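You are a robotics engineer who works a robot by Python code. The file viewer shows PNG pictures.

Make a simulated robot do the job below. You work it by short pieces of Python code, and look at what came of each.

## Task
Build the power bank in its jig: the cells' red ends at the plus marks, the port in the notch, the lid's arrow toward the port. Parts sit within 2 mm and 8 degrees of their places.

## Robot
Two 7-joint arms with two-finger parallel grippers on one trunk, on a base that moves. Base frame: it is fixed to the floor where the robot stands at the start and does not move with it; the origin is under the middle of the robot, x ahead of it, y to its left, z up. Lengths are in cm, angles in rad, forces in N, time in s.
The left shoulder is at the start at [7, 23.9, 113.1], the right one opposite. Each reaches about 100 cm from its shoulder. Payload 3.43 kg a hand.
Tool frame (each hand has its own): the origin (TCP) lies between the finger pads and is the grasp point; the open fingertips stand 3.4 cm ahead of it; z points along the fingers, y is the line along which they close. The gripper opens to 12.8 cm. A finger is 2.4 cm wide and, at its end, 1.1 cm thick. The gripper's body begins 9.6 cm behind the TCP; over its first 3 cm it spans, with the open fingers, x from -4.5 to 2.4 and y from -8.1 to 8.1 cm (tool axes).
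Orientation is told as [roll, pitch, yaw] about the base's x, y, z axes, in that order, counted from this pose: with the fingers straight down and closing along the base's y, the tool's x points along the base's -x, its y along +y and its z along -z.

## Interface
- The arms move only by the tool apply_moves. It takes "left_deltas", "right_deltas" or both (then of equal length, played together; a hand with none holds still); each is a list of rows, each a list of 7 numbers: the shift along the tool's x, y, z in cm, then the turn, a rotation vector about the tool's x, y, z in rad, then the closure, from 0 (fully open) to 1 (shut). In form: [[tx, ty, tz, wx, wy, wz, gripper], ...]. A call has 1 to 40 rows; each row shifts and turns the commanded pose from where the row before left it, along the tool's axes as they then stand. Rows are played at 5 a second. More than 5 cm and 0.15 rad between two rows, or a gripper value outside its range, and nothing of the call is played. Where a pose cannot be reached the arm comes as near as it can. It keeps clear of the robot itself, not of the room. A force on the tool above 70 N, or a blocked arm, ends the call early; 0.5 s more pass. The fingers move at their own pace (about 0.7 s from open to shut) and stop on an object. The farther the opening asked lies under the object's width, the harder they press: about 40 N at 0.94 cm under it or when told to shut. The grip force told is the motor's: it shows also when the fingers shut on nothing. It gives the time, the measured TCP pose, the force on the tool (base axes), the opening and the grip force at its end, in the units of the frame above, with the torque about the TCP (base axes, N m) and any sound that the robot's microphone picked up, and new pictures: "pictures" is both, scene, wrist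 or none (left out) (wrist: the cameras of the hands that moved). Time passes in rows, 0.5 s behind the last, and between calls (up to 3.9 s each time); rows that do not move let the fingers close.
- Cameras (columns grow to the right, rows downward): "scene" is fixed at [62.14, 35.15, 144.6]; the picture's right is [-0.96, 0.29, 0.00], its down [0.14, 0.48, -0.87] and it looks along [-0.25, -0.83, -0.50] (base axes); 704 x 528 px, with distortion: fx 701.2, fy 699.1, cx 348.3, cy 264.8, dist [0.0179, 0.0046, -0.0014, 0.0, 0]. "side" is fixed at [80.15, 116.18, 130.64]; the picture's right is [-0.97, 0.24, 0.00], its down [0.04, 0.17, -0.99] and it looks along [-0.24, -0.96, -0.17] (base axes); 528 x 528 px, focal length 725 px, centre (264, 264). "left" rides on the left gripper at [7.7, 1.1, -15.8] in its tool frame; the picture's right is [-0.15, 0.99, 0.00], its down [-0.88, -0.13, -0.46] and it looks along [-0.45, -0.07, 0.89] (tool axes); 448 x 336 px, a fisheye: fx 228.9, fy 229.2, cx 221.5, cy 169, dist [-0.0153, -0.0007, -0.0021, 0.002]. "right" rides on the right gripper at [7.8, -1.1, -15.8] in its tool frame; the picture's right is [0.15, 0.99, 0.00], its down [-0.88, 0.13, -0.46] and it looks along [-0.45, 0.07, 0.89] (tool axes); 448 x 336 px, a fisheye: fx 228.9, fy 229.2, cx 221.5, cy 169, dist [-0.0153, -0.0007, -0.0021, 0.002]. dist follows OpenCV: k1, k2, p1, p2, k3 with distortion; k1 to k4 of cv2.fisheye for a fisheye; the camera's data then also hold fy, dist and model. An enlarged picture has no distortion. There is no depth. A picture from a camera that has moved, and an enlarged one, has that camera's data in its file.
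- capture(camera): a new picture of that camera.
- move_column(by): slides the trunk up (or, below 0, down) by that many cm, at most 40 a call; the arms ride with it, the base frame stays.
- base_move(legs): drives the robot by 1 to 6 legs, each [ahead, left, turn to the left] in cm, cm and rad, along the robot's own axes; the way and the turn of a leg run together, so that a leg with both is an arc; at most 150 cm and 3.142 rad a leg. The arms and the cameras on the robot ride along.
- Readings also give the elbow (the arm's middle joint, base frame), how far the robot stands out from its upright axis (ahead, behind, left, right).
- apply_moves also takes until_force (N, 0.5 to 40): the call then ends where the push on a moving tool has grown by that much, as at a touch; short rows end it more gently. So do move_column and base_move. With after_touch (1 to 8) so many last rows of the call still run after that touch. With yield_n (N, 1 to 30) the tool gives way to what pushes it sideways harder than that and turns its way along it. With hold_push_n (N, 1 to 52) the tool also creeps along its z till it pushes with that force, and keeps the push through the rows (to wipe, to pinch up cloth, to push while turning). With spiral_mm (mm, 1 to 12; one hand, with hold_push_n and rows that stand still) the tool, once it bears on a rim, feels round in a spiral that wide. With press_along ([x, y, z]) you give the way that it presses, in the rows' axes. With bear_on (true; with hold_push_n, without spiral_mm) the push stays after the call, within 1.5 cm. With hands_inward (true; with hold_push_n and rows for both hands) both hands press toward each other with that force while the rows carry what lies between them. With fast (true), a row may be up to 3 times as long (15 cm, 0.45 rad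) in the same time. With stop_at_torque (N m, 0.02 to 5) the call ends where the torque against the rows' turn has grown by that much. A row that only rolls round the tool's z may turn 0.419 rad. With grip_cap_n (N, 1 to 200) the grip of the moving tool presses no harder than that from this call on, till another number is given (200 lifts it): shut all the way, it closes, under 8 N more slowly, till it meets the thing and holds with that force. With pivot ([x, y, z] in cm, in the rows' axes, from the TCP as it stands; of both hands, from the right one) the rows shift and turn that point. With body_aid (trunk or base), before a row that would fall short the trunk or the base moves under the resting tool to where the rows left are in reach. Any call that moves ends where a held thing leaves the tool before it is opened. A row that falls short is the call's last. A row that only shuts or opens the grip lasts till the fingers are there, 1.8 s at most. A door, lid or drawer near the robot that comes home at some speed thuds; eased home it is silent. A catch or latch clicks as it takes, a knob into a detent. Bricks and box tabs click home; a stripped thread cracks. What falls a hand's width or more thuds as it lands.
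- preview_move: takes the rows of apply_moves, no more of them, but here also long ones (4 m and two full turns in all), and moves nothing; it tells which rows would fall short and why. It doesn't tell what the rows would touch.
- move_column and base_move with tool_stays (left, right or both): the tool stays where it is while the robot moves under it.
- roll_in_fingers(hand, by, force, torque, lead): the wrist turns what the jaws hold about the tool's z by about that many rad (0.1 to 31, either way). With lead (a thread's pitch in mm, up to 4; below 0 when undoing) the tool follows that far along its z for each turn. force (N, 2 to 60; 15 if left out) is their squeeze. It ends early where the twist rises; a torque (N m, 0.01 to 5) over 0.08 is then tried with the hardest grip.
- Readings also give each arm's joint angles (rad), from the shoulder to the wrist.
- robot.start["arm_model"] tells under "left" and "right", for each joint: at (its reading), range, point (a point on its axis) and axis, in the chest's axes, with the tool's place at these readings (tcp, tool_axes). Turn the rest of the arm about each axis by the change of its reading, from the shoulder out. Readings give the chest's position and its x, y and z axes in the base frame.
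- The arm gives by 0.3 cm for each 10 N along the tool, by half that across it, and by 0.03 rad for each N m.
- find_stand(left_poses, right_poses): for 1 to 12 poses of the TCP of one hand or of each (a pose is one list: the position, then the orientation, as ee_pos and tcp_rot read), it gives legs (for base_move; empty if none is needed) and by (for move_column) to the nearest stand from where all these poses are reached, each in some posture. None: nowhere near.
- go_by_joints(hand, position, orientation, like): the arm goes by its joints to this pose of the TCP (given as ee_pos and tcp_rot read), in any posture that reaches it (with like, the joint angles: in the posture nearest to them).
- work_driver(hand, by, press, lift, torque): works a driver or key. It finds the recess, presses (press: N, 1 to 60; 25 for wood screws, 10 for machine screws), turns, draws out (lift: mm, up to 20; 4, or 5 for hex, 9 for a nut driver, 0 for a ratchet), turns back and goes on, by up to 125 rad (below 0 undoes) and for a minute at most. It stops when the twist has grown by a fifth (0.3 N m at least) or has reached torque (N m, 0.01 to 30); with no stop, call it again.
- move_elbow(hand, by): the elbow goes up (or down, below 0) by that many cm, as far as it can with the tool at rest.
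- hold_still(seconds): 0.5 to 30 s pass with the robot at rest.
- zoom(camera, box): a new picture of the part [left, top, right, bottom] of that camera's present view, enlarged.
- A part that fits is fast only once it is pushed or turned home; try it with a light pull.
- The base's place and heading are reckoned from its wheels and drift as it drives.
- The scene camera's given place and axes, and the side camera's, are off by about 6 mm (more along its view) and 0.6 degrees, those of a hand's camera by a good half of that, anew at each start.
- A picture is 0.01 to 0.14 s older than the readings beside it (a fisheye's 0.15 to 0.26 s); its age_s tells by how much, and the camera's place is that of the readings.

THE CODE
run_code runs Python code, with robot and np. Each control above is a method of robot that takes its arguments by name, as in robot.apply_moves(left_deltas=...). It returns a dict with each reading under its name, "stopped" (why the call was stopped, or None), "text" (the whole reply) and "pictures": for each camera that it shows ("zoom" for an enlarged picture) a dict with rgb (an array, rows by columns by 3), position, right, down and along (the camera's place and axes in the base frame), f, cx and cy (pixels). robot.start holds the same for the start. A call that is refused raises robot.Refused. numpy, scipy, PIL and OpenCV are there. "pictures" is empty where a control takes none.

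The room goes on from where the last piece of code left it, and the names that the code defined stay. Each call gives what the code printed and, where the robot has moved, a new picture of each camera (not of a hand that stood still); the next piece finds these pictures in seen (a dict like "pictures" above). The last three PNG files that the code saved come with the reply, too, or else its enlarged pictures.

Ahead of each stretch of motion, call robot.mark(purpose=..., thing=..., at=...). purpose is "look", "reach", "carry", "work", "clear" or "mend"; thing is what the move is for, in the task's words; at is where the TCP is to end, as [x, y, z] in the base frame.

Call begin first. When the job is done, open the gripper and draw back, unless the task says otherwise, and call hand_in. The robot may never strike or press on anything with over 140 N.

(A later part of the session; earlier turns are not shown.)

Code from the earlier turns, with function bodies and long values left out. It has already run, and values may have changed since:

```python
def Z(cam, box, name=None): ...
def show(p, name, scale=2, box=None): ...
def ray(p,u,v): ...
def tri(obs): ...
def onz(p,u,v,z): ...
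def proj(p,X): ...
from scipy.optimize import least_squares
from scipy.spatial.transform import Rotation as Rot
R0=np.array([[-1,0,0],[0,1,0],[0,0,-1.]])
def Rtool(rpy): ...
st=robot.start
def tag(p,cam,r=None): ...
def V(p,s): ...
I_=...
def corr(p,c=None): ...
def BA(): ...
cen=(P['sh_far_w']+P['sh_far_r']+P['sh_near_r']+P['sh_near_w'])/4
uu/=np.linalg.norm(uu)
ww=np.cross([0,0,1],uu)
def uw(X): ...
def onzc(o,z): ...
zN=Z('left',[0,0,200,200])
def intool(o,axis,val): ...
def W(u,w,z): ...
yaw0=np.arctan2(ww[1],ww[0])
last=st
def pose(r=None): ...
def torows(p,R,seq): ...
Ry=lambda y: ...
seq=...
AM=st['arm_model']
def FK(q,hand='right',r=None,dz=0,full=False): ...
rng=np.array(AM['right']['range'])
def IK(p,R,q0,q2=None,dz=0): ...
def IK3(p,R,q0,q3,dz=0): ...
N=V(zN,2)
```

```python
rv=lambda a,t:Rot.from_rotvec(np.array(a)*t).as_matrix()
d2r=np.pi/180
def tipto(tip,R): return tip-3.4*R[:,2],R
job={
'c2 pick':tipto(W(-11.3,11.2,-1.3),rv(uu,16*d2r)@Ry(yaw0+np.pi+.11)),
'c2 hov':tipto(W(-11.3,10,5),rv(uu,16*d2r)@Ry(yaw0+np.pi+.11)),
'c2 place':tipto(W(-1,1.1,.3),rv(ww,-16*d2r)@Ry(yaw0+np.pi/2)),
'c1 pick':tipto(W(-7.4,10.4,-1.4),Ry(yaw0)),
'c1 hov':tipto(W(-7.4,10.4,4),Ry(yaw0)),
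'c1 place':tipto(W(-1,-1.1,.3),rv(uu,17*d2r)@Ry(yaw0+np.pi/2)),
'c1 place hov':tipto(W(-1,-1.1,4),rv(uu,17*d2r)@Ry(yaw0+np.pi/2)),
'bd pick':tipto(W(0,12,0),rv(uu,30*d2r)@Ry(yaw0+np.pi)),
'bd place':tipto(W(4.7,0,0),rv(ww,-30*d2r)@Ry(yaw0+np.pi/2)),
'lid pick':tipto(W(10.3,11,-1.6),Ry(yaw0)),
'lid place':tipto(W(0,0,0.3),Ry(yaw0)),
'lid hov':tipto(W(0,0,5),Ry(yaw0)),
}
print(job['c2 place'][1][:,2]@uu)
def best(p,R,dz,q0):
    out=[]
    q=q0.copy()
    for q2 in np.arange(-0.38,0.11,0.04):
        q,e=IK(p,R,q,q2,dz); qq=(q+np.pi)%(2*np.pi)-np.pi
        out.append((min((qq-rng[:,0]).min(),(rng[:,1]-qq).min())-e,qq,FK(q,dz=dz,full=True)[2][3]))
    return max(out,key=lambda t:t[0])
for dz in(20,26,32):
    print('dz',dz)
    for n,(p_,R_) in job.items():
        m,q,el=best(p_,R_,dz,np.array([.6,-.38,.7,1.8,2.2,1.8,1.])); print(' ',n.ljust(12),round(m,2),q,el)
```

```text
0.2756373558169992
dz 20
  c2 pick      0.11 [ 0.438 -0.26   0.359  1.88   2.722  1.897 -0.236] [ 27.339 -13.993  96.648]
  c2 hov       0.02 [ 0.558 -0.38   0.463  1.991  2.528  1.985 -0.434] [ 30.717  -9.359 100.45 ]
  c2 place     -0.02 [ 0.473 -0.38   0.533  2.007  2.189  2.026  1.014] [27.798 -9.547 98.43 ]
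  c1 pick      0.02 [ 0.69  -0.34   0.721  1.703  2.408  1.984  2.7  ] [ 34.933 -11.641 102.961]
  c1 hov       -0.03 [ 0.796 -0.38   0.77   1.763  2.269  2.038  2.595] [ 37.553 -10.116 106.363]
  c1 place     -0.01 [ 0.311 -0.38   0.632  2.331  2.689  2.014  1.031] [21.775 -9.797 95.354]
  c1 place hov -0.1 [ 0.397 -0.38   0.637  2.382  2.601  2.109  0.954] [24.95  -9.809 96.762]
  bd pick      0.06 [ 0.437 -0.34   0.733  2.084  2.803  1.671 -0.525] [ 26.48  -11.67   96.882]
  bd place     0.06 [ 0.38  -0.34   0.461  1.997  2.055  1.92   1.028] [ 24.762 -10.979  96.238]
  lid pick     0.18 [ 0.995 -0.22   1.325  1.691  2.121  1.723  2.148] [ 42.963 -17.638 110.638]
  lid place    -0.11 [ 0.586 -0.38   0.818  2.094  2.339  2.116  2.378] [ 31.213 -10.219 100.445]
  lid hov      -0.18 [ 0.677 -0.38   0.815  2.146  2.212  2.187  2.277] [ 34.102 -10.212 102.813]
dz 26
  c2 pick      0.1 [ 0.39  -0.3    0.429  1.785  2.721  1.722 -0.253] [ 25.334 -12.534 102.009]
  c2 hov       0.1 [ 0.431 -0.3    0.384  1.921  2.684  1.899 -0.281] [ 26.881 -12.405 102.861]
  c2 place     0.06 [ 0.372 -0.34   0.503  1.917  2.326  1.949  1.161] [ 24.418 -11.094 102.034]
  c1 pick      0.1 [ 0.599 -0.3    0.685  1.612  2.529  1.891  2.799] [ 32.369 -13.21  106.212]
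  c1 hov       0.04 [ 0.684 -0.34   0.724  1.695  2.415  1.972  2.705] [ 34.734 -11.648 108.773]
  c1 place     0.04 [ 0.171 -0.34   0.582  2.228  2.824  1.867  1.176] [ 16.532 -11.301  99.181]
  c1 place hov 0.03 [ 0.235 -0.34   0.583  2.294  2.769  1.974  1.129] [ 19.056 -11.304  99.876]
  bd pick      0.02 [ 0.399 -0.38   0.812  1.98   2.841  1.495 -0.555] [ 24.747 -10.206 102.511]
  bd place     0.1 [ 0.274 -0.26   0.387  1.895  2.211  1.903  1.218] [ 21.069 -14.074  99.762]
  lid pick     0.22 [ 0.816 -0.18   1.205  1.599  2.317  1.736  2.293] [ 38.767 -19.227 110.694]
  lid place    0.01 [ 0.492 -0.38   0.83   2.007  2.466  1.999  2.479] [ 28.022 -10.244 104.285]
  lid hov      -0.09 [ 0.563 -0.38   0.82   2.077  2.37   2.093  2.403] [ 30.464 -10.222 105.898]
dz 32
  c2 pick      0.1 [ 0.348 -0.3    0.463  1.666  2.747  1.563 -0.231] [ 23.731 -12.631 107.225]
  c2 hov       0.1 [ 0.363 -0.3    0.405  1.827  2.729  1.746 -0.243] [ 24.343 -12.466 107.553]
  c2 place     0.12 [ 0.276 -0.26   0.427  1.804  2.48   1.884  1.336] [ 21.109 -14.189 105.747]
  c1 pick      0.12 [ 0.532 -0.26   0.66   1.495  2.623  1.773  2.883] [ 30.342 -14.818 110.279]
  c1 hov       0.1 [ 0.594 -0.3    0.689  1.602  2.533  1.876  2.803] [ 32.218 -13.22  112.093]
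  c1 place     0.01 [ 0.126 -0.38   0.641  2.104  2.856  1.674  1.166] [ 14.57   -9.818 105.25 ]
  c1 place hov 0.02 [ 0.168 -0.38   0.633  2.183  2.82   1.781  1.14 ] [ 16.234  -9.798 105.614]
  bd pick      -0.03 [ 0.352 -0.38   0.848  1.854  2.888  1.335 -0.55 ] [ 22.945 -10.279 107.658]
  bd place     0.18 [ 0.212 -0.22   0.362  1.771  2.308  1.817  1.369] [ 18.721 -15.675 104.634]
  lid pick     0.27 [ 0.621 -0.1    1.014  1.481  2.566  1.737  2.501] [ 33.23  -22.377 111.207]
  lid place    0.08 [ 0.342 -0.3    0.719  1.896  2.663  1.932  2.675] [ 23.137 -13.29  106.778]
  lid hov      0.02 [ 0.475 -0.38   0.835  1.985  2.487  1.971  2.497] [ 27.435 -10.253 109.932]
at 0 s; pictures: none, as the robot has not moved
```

```python
RNG={h:np.array(AM[h]['range']) for h in AM}
def IKh(hand,p,R,q0,r):
    q=np.array(q0,float)
    for it in range(60):
        a,b,pts,ax=FK(q,hand,r,full=True)
        e=np.r_[(p-a)/100,Rot.from_matrix(R@b.T).as_rotvec()*.3]
        if np.linalg.norm(e)<1e-5: break
        Jm=np.vstack([np.cross(ax,a-pts).T/100,ax.T*.3])
        dq=Jm.T@np.linalg.solve(Jm@Jm.T+1e-5*np.eye(6),e); q+=dq*min(1,.15/np.abs(dq).max())
    return q,np.linalg.norm(e)*100,pts
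def fake(xy,h,dz=0): return {'chest position':np.r_[xy,113.07+dz],'chest axes':rv([0,0,1],h).T}
for (u0,w0,hd) in[(-14,-45,yaw0),(-16,-45,yaw0-.08)]:
    xy=W(u0,w0,0)[:2]; print('stand',xy,hd)
    qs={h:np.array(st[h+'_joint angles']) for h in AM}
    for s in np.linspace(0,1,11):
        r=fake(xy*s,hd*s)
        for h in qs: 
            qs[h],e,pts=IKh(h,np.array(st[h+'_ee_pos']),Ry(0),qs[h],r)
            if s==1: print(h,qs[h],e,'elbow',uw(pts[3]))
    q=qs['left']; Rprev=Ry(0)
    for n,(p_,R_) in [('via',(W(-20,0,20),Ry(1.2)))]+list(job.items()):
        q,e,pts=IKh('left',p_,R_,q,r); print(' ',n.ljust(12),q,round(e,2),'margin',round(min((q-RNG['left'][:,0]).min(),(RNG['left'][:,1]-q).min()),2),uw(pts[3]))
print(uw(st['right_elbow']),uw(st['pictures']['scene']['position']),uw(st['pictures']['side']['position']))
print(robot.find_stand(left_poses=[[*map(float,p),*map(float,Rot.from_matrix(R@R0).as_euler('xyz'))] for p,R in job.values()])['text'])
```

```text
stand [ 9.11  -7.159] -0.36408760336851076
left [ 2.397  0.759 -1.775  1.982 -0.878  1.689 -1.576] 0.00016262816068413375 elbow [-65.327 -15.465  48.495]
right [ 2.068 -0.161  1.252  2.031  0.949  1.674  0.793] 2.9716511427476443e-05 elbow [ 5.934 -1.377 45.938]
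  via          [ 2.413  0.359 -2.049  2.028 -0.872  1.189 -0.246] 0.0 margin 0.48 [-50.511 -10.019  54.197]
  c2 pick      [ 2.413 -0.291 -2.631  1.913 -0.92   0.359  1.513] 0.0 margin -0.06 [-24.341  -9.386  52.951]
  c2 hov       [ 2.505 -0.188 -2.522  1.933 -0.867  0.502  1.449] 0.0 margin 0.04 [-28.286 -11.607  56.533]
  c2 place     [ 2.105  0.028 -2.119  1.932 -1.176  0.665  0.056] 0.0 margin 0.43 [-36.568  -0.697  44.945]
  c1 pick      [ 1.882  0.078 -1.959  1.626 -1.257  1.21  -1.713] 0.0 margin 0.48 [-38.484   2.807  36.538]
  c1 hov       [ 1.95   0.091 -1.907  1.612 -1.185  1.28  -1.744] 0.0 margin 0.49 [-38.987   1.816  39.487]
  c1 place     [ 2.242 -0.227 -2.078  2.002 -1.431  0.894  0.511] 0.0 margin 0.17 [-25.721  -5.351  48.904]
  c1 place hov [ 2.289 -0.186 -2.023  1.993 -1.347  0.939  0.435] 0.0 margin 0.22 [-27.36   -6.268  50.826]
  bd pick      [ 2.246 -0.309 -2.284  1.803 -1.588  0.8    2.061] 0.0 margin 0.09 [-22.796  -5.899  47.965]
  bd place     [ 2.355 -0.251 -2.478  1.97  -2.224 -0.157  1.277] 0.0 margin 0.09 [-25.595  -7.683  51.718]
  lid pick     [ 2.222 -0.708 -2.785  1.077 -3.03  -0.981  0.712] 0.0 margin -0.31 [ -9.429 -11.321  41.425]
  lid place    [ 2.579 -0.567 -2.571  1.762 -2.975 -0.619  0.64 ] 0.0 margin -0.17 [-13.663 -17.443  52.857]
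  lid hov      [ 2.657 -0.524 -2.545  1.745 -2.979 -0.716  0.643] 0.0 margin -0.12 [-15.127 -19.311  55.29 ]
stand [ 9.822 -5.29 ] -0.4440876033685108
left [ 2.432  0.803 -1.789  2.028 -0.86   1.693 -1.495] 0.0002161783203686601 elbow [-66.365 -12.952  48.311]
right [ 2.048 -0.202  1.295  1.963  0.988  1.705  0.829] 4.348883338227539e-05 elbow [ 5.687 -2.662 45.005]
  via          [ 2.431  0.393 -2.067  2.061 -0.874  1.185 -0.178] 0.0 margin 0.45 [-51.081  -7.903  54.329]
  c2 pick      [ 2.414 -0.262 -2.654  1.941 -0.966  0.362  1.605] 0.0 margin -0.09 [-24.702  -8.308  53.261]
  c2 hov       [ 2.507 -0.157 -2.542  1.96  -0.906  0.511  1.532] 0.0 margin 0.02 [-28.931 -10.298  56.787]
  c2 place     [ 2.121  0.057 -2.148  1.953 -1.198  0.647  0.128] 0.0 margin 0.42 [-36.258   0.801  45.485]
  c1 pick      [ 1.895  0.127 -1.982  1.659 -1.256  1.196 -1.658] 0.0 margin 0.53 [-38.7     4.57   36.994]
  c1 hov       [ 1.964  0.14  -1.93   1.645 -1.182  1.266 -1.689] 0.0 margin 0.54 [-39.292   3.564  39.925]
  c1 place     [ 2.246 -0.208 -2.104  2.003 -1.416  0.897  0.551] 0.0 margin 0.19 [-25.348  -4.326  49.118]
  c1 place hov [ 2.293 -0.167 -2.049  1.994 -1.333  0.942  0.476] 0.0 margin 0.23 [-27.05   -5.165  51.04 ]
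  bd pick      [ 2.259 -0.293 -2.324  1.813 -1.563  0.793  2.098] 0.0 margin 0.11 [-22.361  -5.296  48.46 ]
  bd place     [ 2.338 -0.201 -2.479  1.991 -2.277 -0.099  1.356] 0.0 margin 0.09 [-26.541  -5.841  51.58 ]
  lid pick     [ 2.204 -0.655 -2.791  1.098 -3.065 -0.968  0.765] 0.0 margin -0.25 [-10.357 -10.171  41.811]
  lid place    [ 2.556 -0.532 -2.594  1.774 -3.011 -0.609  0.714] 0.0 margin -0.15 [-14.664 -16.293  53.061]
  lid hov      [ 2.635 -0.491 -2.567  1.757 -3.013 -0.706  0.715] 0.0 margin -0.15 [-16.257 -18.091  55.508]
[ 4.381 -5.335 48.169] [-72.42  -10.512  55.939] [-154.551  -22.538   41.979]
legs: [[15.0, -22.5, 0.0]]
by: 0.0
at 0 s; pictures: scene, side
```

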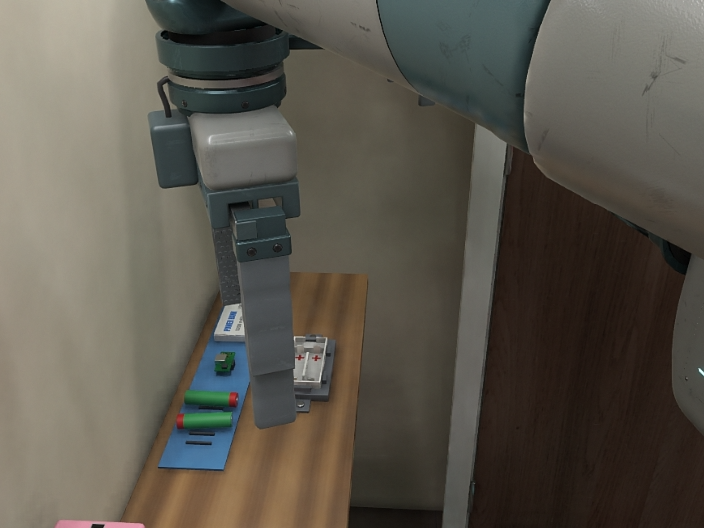

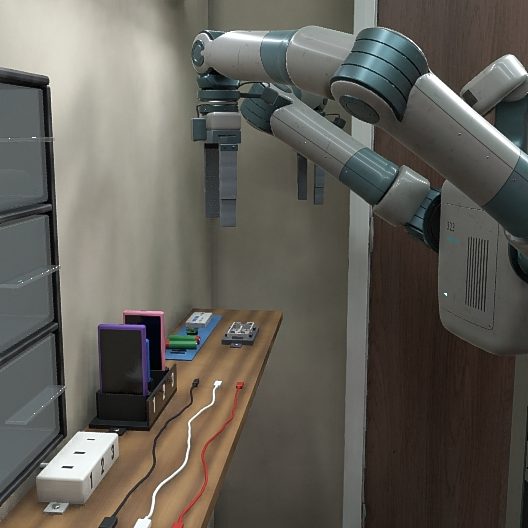

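```python
def IKf(hand,p,R,q0,r,q3):
    def f(q):
        a,b=FK(q,hand,r); return np.r_[a-p,30*Rot.from_matrix(b.T@R).as_rotvec(),0.01*(q-q0),30*(q[2]-q3)]
    s=least_squares(f,q0); return s.x,np.linalg.norm(s.fun[:6])
for (u0,w0,hd) in[(-14,-45,yaw0-.08),(-12,-47,yaw0-.08),(-10,-48,yaw0-.05)]:
    xy=W(u0,w0,0)[:2]; print('stand',xy,hd)
    qs={h:np.array(st[h+'_joint angles']) for h in AM}
    for s in np.linspace(0,1,11):
        r=fake(xy*s,hd*s)
        for h in qs: 
            qs[h],e,pts=IKh(h,np.array(st[h+'_ee_pos']),Ry(0),qs[h],r)
            if s==1: print(h,qs[h],'elbow',uw(pts[3]))
    for n,(p_,R_) in job.items():
        if 'hov' in n: continue
        q,e=IKf('left',p_,R_,np.array([1.8,.1,-1.8,1.6,-1.3,1.3,0]),r,-1.8); print(' ',n.ljust(12),q,round(e,2),'margin',round(min((q-RNG['left'][:,0]).min(),(RNG['left'][:,1]-q).min()),2),uw(FK(q,'left',r,full=True)[2][3]))
```

```text
stand [ 9.11  -7.159] -0.4440876033685108
left [ 2.438  0.847 -1.794  2.032 -0.869  1.72  -1.524] elbow [-65.834 -13.813  47.432]
right [ 2.043 -0.247  1.283  2.003  0.976  1.713  0.83 ] elbow [ 5.742 -2.681 44.706]
  c2 pick      [ 1.764  0.311 -1.8    1.98  -1.743  1.394  1.881] 0.0 margin 0.53 [-44.304   5.266  31.836]
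  c2 place     [ 1.815  0.235 -1.8    1.996 -1.487  1.05   0.25 ] 0.0 margin 0.52 [-41.082   5.206  34.084]
  c1 pick      [ 1.762  0.217 -1.8    1.702 -1.403  1.365 -1.616] 0.0 margin 0.62 [-40.284   5.705  31.935]
  c1 place     [ 1.882 -0.019 -1.8    2.057 -1.65   1.381  0.586] 0.0 margin 0.38 [-30.29    3.937  36.996]
  bd pick      [ 1.758  0.023 -1.8    1.866 -1.945  1.492  1.971] 0.0 margin 0.42 [-31.986   5.448  31.853]
  bd place     [ 1.745  0.238 -1.8    2.033 -1.681  0.831  0.365] 0.0 margin 0.48 [-41.194   5.761  31.196]
  lid pick     [ 1.732 -0.212 -1.8    1.178 -1.317  1.395 -1.713] 0.0 margin 0.19 [-22.2     3.173  30.496]
  lid place    [ 1.851  0.032 -1.8    1.826 -1.342  1.295 -1.332] 0.0 margin 0.43 [-32.417   4.625  35.744]
stand [ 6.529 -8.316] -0.4440876033685108
left [ 2.422  0.873 -1.809  1.982 -0.907  1.752 -1.594] elbow [-64.644 -15.88   46.467]
right [ 2.024 -0.302  1.285  1.999  0.99   1.743  0.885] elbow [ 5.445 -4.529 43.76 ]
  c2 pick      [ 1.757  0.361 -1.8    1.957 -1.748  1.386  1.811] 0.0 margin 0.56 [-44.412   2.937  31.44 ]
  c2 place     [ 1.804  0.289 -1.8    1.981 -1.471  1.062  0.175] 0.0 margin 0.53 [-41.401   3.06   33.563]
  c1 pick      [ 1.755  0.257 -1.8    1.676 -1.406  1.376 -1.679] 0.0 margin 0.63 [-39.983   3.62   31.591]
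  c1 place     [ 1.863  0.048 -1.8    2.067 -1.67   1.392  0.533] 0.0 margin 0.45 [-31.119   2.561  36.258]
  bd pick      [ 1.749  0.08  -1.8    1.867 -1.961  1.477  1.92 ] 0.0 margin 0.48 [-32.401   3.759  31.482]
  bd place     [ 1.738  0.295 -1.8    2.019 -1.637  0.832  0.273] 0.0 margin 0.49 [-41.6     3.542  30.814]
  lid pick     [ 1.726 -0.17  -1.8    1.176 -1.324  1.4   -1.755] 0.0 margin 0.23 [-21.865   1.801  30.327]
  lid place    [ 1.838  0.086 -1.8    1.825 -1.352  1.312 -1.383] 0.0 margin 0.49 [-32.738   2.985  35.228]
stand [ 4.882 -9.829] -0.41408760336851075
left [ 2.4    0.87  -1.812  1.935 -0.934  1.766 -1.664] elbow [-63.418 -17.921  46.095]
right [ 2.019 -0.32   1.27   2.025  0.981  1.749  0.902] elbow [ 5.372 -5.08  43.526]
  c2 pick      [ 1.754  0.371 -1.8    1.934 -1.748  1.373  1.749] 0.0 margin 0.58 [-44.325   0.859  31.292]
  c2 place     [ 1.8    0.304 -1.8    1.965 -1.452  1.066  0.109] 0.0 margin 0.55 [-41.503   1.089  33.364]
  c1 pick      [ 1.752  0.259 -1.8    1.65  -1.404  1.38  -1.736] 0.0 margin 0.63 [-39.567   1.77   31.455]
  c1 place     [ 1.857  0.074 -1.8    2.072 -1.681  1.388  0.486] 0.0 margin 0.44 [-31.721   1.11   35.998]
  bd pick      [ 1.747  0.097 -1.8    1.864 -1.971  1.457  1.877] 0.0 margin 0.5 [-32.649   2.17   31.362]
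  bd place     [ 1.735  0.311 -1.8    2.004 -1.595  0.829  0.192] 0.0 margin 0.51 [-41.787   1.527  30.674]
  lid pick     [ 1.725 -0.166 -1.8    1.17  -1.325  1.402 -1.794] 0.0 margin 0.23 [-21.485   0.54   30.274]
  lid place    [ 1.834  0.102 -1.8    1.82  -1.355  1.318 -1.431] 0.0 margin 0.5 [-32.884   1.403  35.058]
at 0 s; pictures: none, as the robot has not moved
```

```python
robot.mark(purpose='reach',thing='cell',at=[float(x) for x in job['c2 pick'][0]])
r=robot.base_move(legs=[[9.1,-6.7,-0.41]],tool_stays='both'); last=r
print(r['text'])
```

```text
time: 4.0
left_ee_pos: [57.52, -2.21, 119.51]
left_tcp_rot: [0.003, -0.005, 0.005]
left_force: [-0.1, -0.3, 0.6]
left_ft_torque: [-0.01, -0.01, -0.03]
left_gripper_width: 12.81
left_grip_force: 0.1
left_joint angles: [2.417, 0.853, -1.772, 2.011, -0.892, 1.744, -1.574]
left_elbow: [54.18, 30.35, 135.45]
right_ee_pos: [21.61, -66.45, 116.31]
right_tcp_rot: [-0.002, -0.001, 0.001]
right_force: [-0.1, -0.1, 0.6]
right_ft_torque: [0.0, 0.01, -0.02]
right_gripper_width: 12.81
right_grip_force: 0.0
right_joint angles: [2.046, -0.258, 1.246, 2.047, 0.956, 1.717, 0.824]
right_elbow: [41.87, -40.16, 133.07]
trunk travel left (down, up): [-61.0, 33.0]
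robot x, y, heading: [7.54, -8.17, -0.405]
stands out: [52.8, 29.9, 61.7, 55.9]
chest position: [7.85, -8.29, 112.97]
chest axes: [[0.9193, -0.3934, -0.0031], [0.3934, 0.9194, -0.0008], [0.0032, -0.0005, 1.0]]
at 4 s; pictures: scene, right, left, side
```

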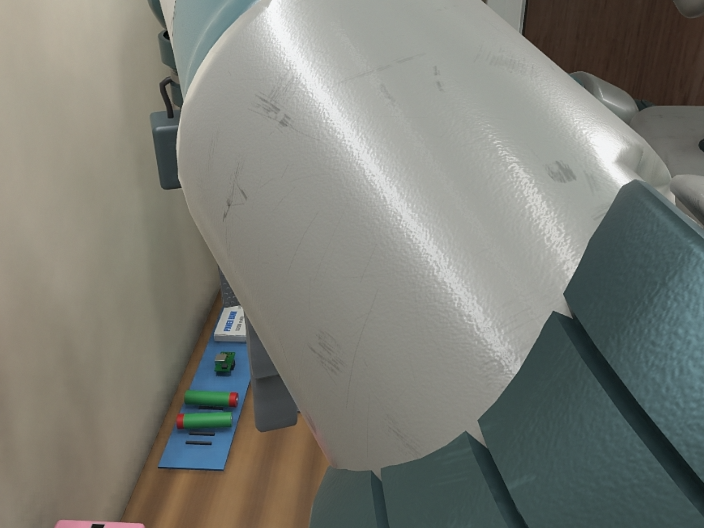

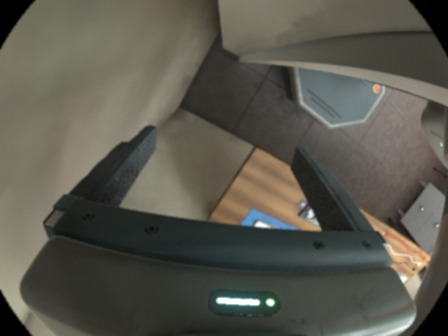

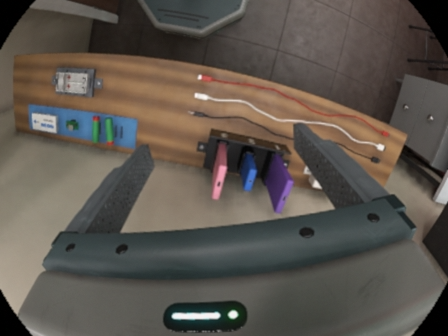

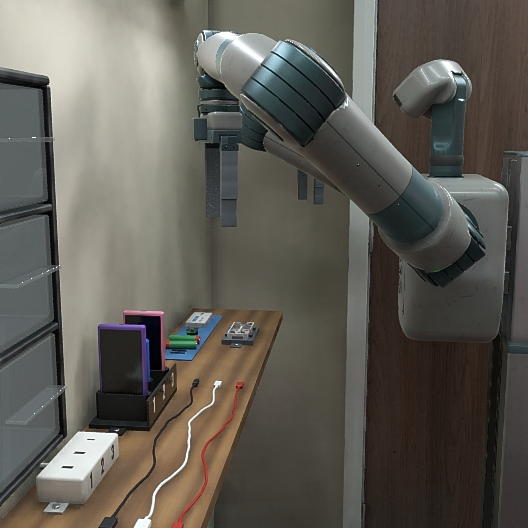

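```python
from scipy.interpolate import PchipInterpolator
def pose(r=None):
    r=r or last; return np.array(r['left_ee_pos'],float),Rtool(r['left_tcp_rot'])
# state: tip centre (u,w,z), yaw from the shelf's (deg), lean about u (deg, + top toward robot), lean about w (deg, + top toward +u), opening (cm)
def S2P(s):
    R=Rot.from_rotvec((uu*s[4]+ww*s[5])*d2r).as_matrix()@Ry(yaw0+s[3]*d2r)
    return W(*s[:3])-3.4*R[:,2],R,float(np.clip(1-s[6]/12.8,0,1))
def P2S(p,R,op):
    up=-R[:,2]; ax=np.cross([0,0,1],up); n=np.linalg.norm(ax); v=ax/max(n,1e-9)*np.arcsin(n)
    Q=Rot.from_rotvec(-v).as_matrix()@R@R0; y=np.degrees(np.arctan2(Q[1,0],Q[0,0])-yaw0); y=(y+90)%360-90
    return np.r_[uw(p+3.4*R[:,2]),y,v@uu/d2r,v@ww/d2r,op]
def meas(r=None): r=r or last; return P2S(*pose(r),r['left_gripper_width'])
GP=np.array([[x,y,z] for x in(-2.4,2.4) for y in(-8.1,8.1) for z in(-9.6,-14.5)]+[[-4.6,y,z] for y in(-3.5,3.5) for z in(-9.6,-14)]+[[9.9,y,z] for y in(-.3,2.5) for z in(-16.5,-19)]+[[4.5*np.cos(a),4.5*np.sin(a),-24] for a in np.arange(0,6.28,.5)])
def plan(way,s0,vl=3.2,vr=0.125,nmin=3):
    Sx=np.array([s0]+[list(w) for w in way],float)
    dd=[max(np.linalg.norm(b[:3]-a[:3])/vl,np.linalg.norm(b[3:6]-a[3:6])*d2r/vr,.6) for a,b in zip(Sx[:-1],Sx[1:])]
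    t=np.r_[0,np.cumsum(dd)]; f=PchipInterpolator(t,Sx,axis=0); n=max(nmin,int(np.ceil(t[-1]))+2)
    while True:
        v=np.minimum(1,np.minimum(np.arange(n)+.7,n-np.arange(n)-.5)/2.5); ts=np.cumsum(v)/v.sum()*t[-1]
        seq=[S2P(s) for s in f(ts)]; rows=np.array(torows(*S2P(Sx[0])[:2],seq))
        if np.linalg.norm(rows[:,:3],axis=1).max()<4.9 and np.linalg.norm(rows[:,3:6],axis=1).max()<.148: break
        n+=1
    wmax=max(((p+GP@R.T-cen)@ww).max() for p,R,g in seq)
    return rows.tolist(),wmax
cmd=meas(); print(cmd)
rows,wm=plan([[-10,2,11,90,0,0,6],[-11.3,10.2,3.5,186,17,0,2.8]],cmd); print(len(rows),wm)
print(robot.preview_move(left_deltas=rows)['text'])
way=[[-10,2,11,90,0,0,6],[-11.3,10.2,3.5,186,17,0,2.8],[-11.3,11.2,-1.3,186,17,0,2.8],[-11.3,10.2,3.5,186,17,0,2.8],[-1,1.1,3,90,0,-17,2],[-1,1.1,.3,90,0,-17,2],[-1,1.1,3,90,0,-17,2],[-7.4,10.4,3,0,0,0,3],[-7.4,10.4,-1.4,0,0,0,3],[-7.4,10.4,3,0,0,0,3],[-1,-1.1,3,90,17,0,2],[-1,-1.1,.3,90,17,0,2],[0,12,3,180,30,0,2],[0,12,0,180,30,0,2],[4.7,0,3,90,0,-30,2],[4.7,0,0,90,0,-30,2],[10.3,10.6,3,0,0,0,11],[10.3,10.6,-1.6,0,0,0,11],[0,0,4,0,0,0,10],[0,0,0,0,0,0,10]]
print(robot.preview_move(left_deltas=torows(*pose(),[S2P(s) for s in way]))['text'])
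```

```text
[-35.879  -1.514  27.449  21.148   0.205   0.264  12.81 ]
26 14.047259325063964
every row is in reach
every row is in reach
at 4 s; pictures: scene, side
```

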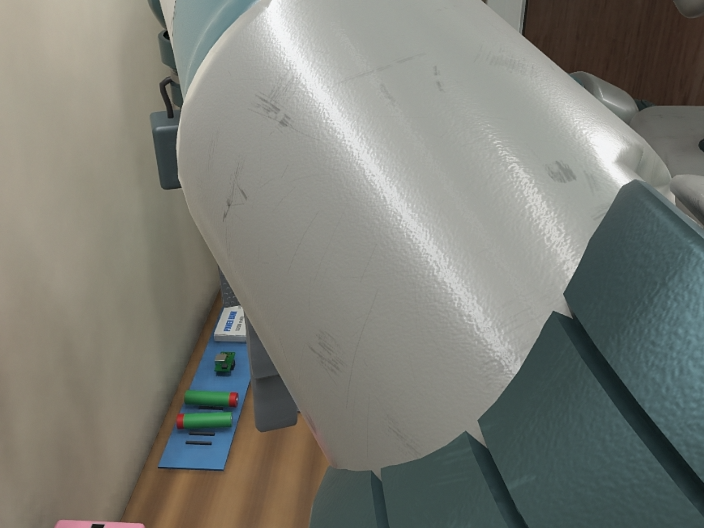

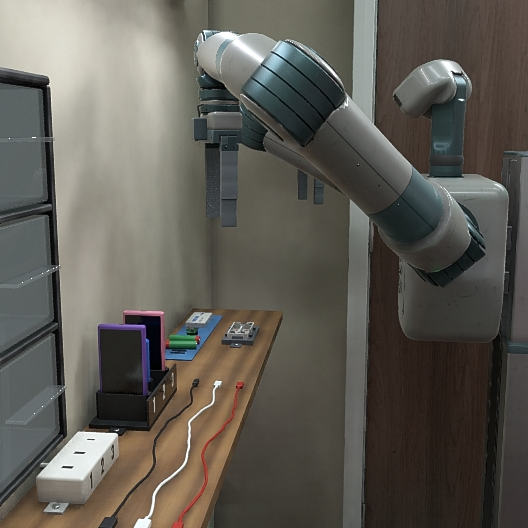

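```python
def go(way,purpose=None,thing=None,pictures='both',vl=3.2,vr=.125,nmin=3,wlim=15.6,**kw):
    global cmd,last
    rows,wm=plan(way,cmd,vl,vr,nmin); assert wm<wlim,wm
    if purpose: robot.mark(purpose=purpose,thing=thing,at=[round(float(x),2) for x in S2P(way[-1])[0]])
    r=robot.apply_moves(left_deltas=rows,pictures=pictures,**kw); last=r; cmd=np.array(way[-1],float)
    rep(r); return r
def rep(r):
    print('t',r['time'],'stopped',r['stopped'],'\ncmd ',cmd,'\nmeas',meas(r),'\nF',r['left_force'],'T',r['left_ft_torque'],'grip',r['left_grip_force'],'elbow',uw(r['left_elbow']),'q',r['left_joint angles'])
    for l in r['text'].split('\n'):
        if not l.startswith(('time','left_','right_','trunk','robot x','stands','chest')): print('  >',l)
def ZT(cam,box): return tag(Z(cam,[int(round(b)) for b in box]),cam,last)
r=go([[-10,2,11,90,0,0,6]],'reach','cell')
```

```text
t 7.9 stopped None 
cmd  [-10.   2.  11.  90.   0.   0.   6.] 
meas [-9.803  1.937 11.239 89.959  0.057  0.115  6.11 ] 
F [0.5, 0.1, 0.2] T [0.04, -0.05, -0.03] grip 0.0 elbow [-40.359  -4.866  51.429] q [2.293, 0.201, -2.04, 1.93, -0.948, 1.121, -0.122]
  > left joints allow a turn about the tool's z of: [3.142, -3.665]
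at 8 s; pictures: scene, left, side
```

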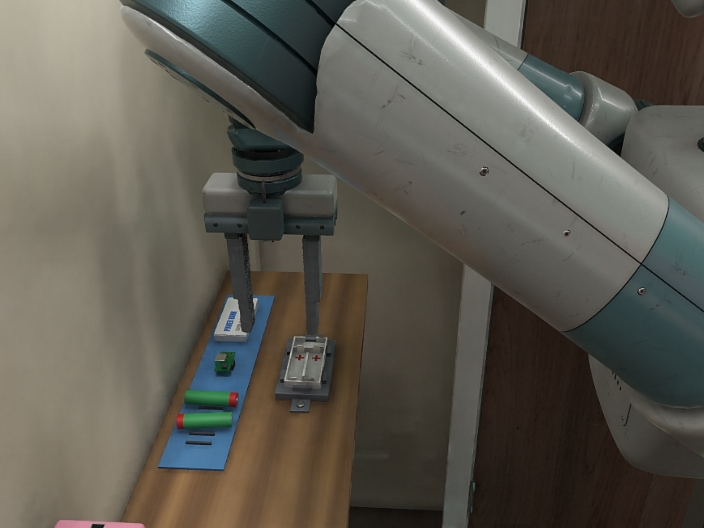

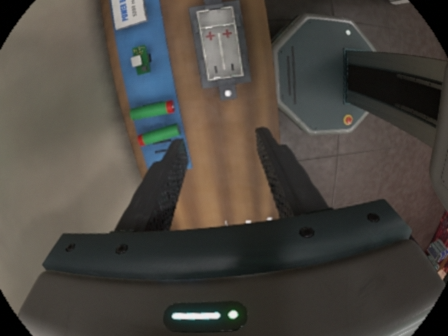

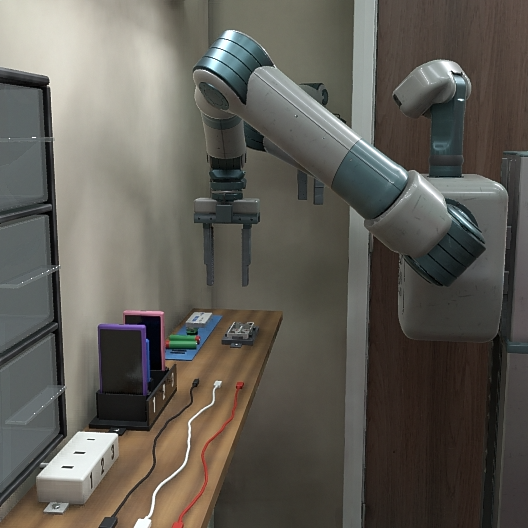

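```python
r1=last
y1=ZT('left',[192,0,248,52]); y2=ZT('left',[196,48,252,104]); y3=ZT('left',[122,40,162,80])
show(y1,'a.png',2); show(y2,'b.png',2); show(y3,'c.png',2)
c=robot.capture(camera='left'); print(c['text'])
```

```text
5.35 times; it has an f, cx and cy of its own {'f': 1225.7, 'cx': 234.0, 'cy': 1137.4} (448, 448, 3)
6.54 times; it has an f, cx and cy of its own {'f': 1497.4, 'cx': 205.3, 'cy': 884.6} (448, 448, 3)
7.27 times; it has an f, cx and cy of its own {'f': 1664.1, 'cx': 902.1, 'cy': 1148.1} (448, 448, 3)
taken
at 8 s; pictures: a.png, b.png, c.png
```

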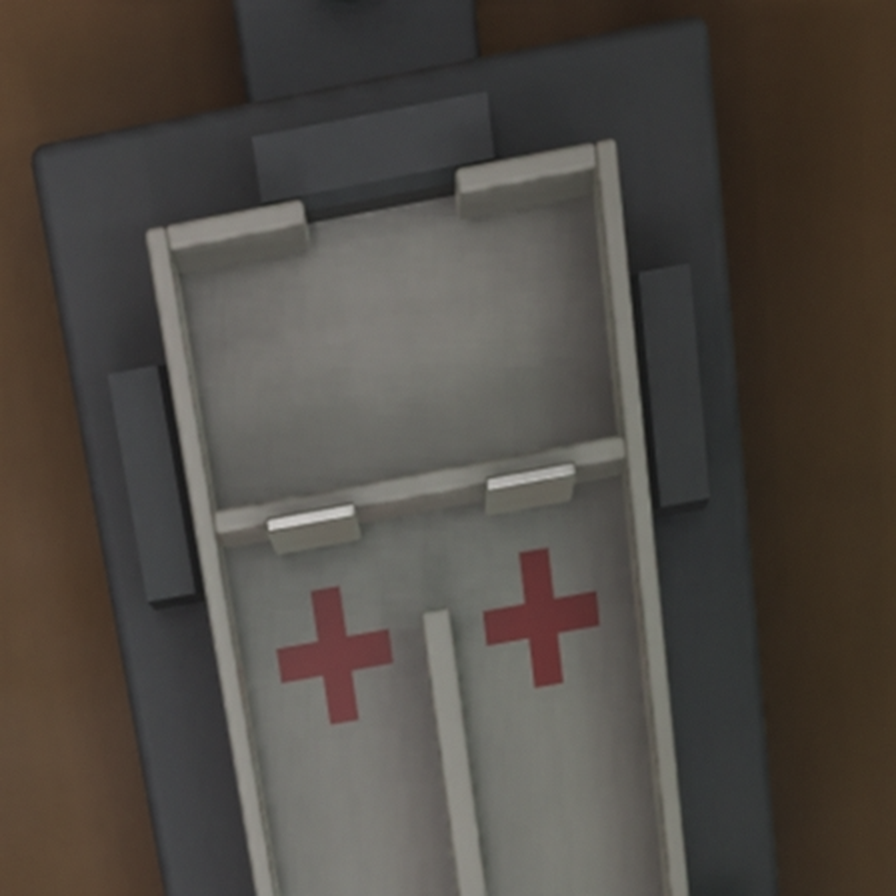

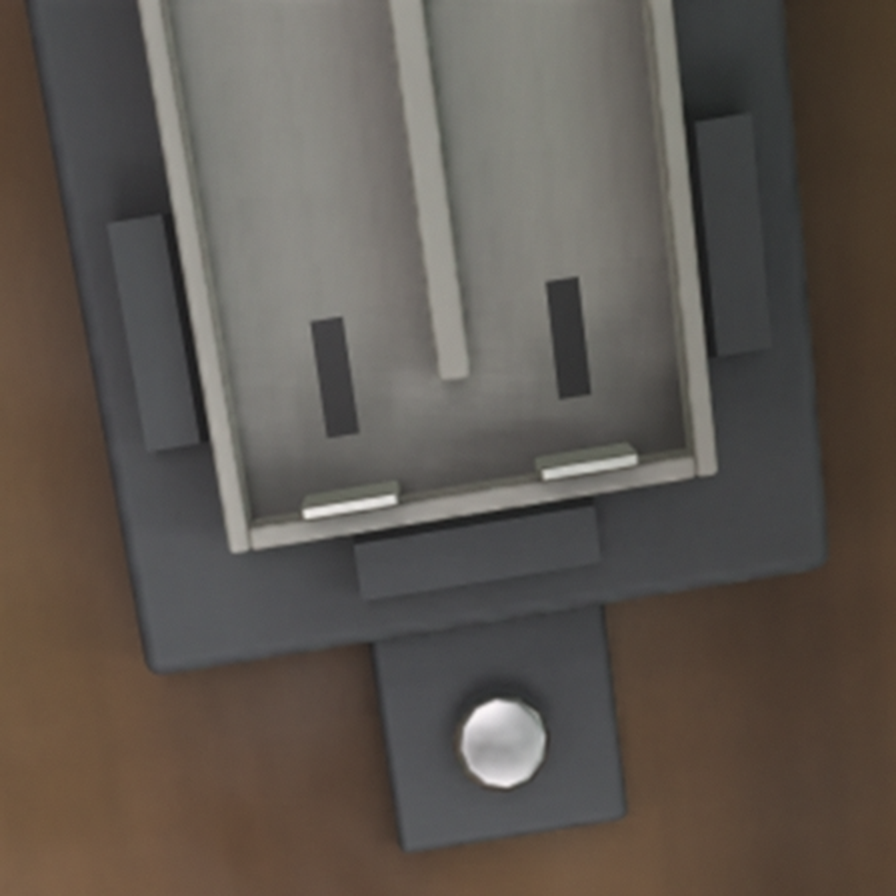

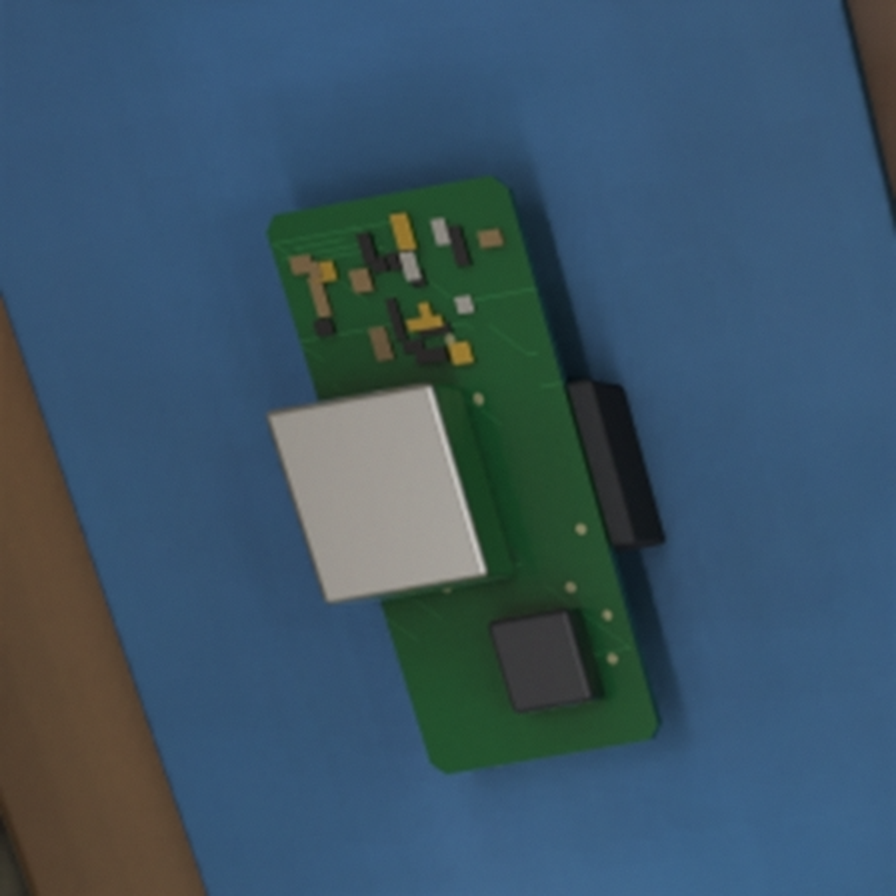

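```python
y4=ZT('scene',[220,270,340,360]); y5=ZT('side',[195,235,260,300]); y6=ZT('left',[155,90,285,200])
show(y4,'a.png',1.5); show(y5,'b.png',2); show(y6,'c.png',2)
```

```text
5.81 times; it has an f, cx and cy of its own {'f': 4074.8, 'cx': 748.8, 'cy': -30.2} (525, 704, 3)
8.12 times; it has an f, cx and cy of its own {'f': 5891.9, 'cx': 560.5, 'cy': 235.6} (528, 528, 3)
3.20 times; it has an f, cx and cy of its own {'f': 733.1, 'cx': 229.3, 'cy': 308.5} (448, 448, 3)
at 8 s; pictures: a.png, b.png, c.png
```

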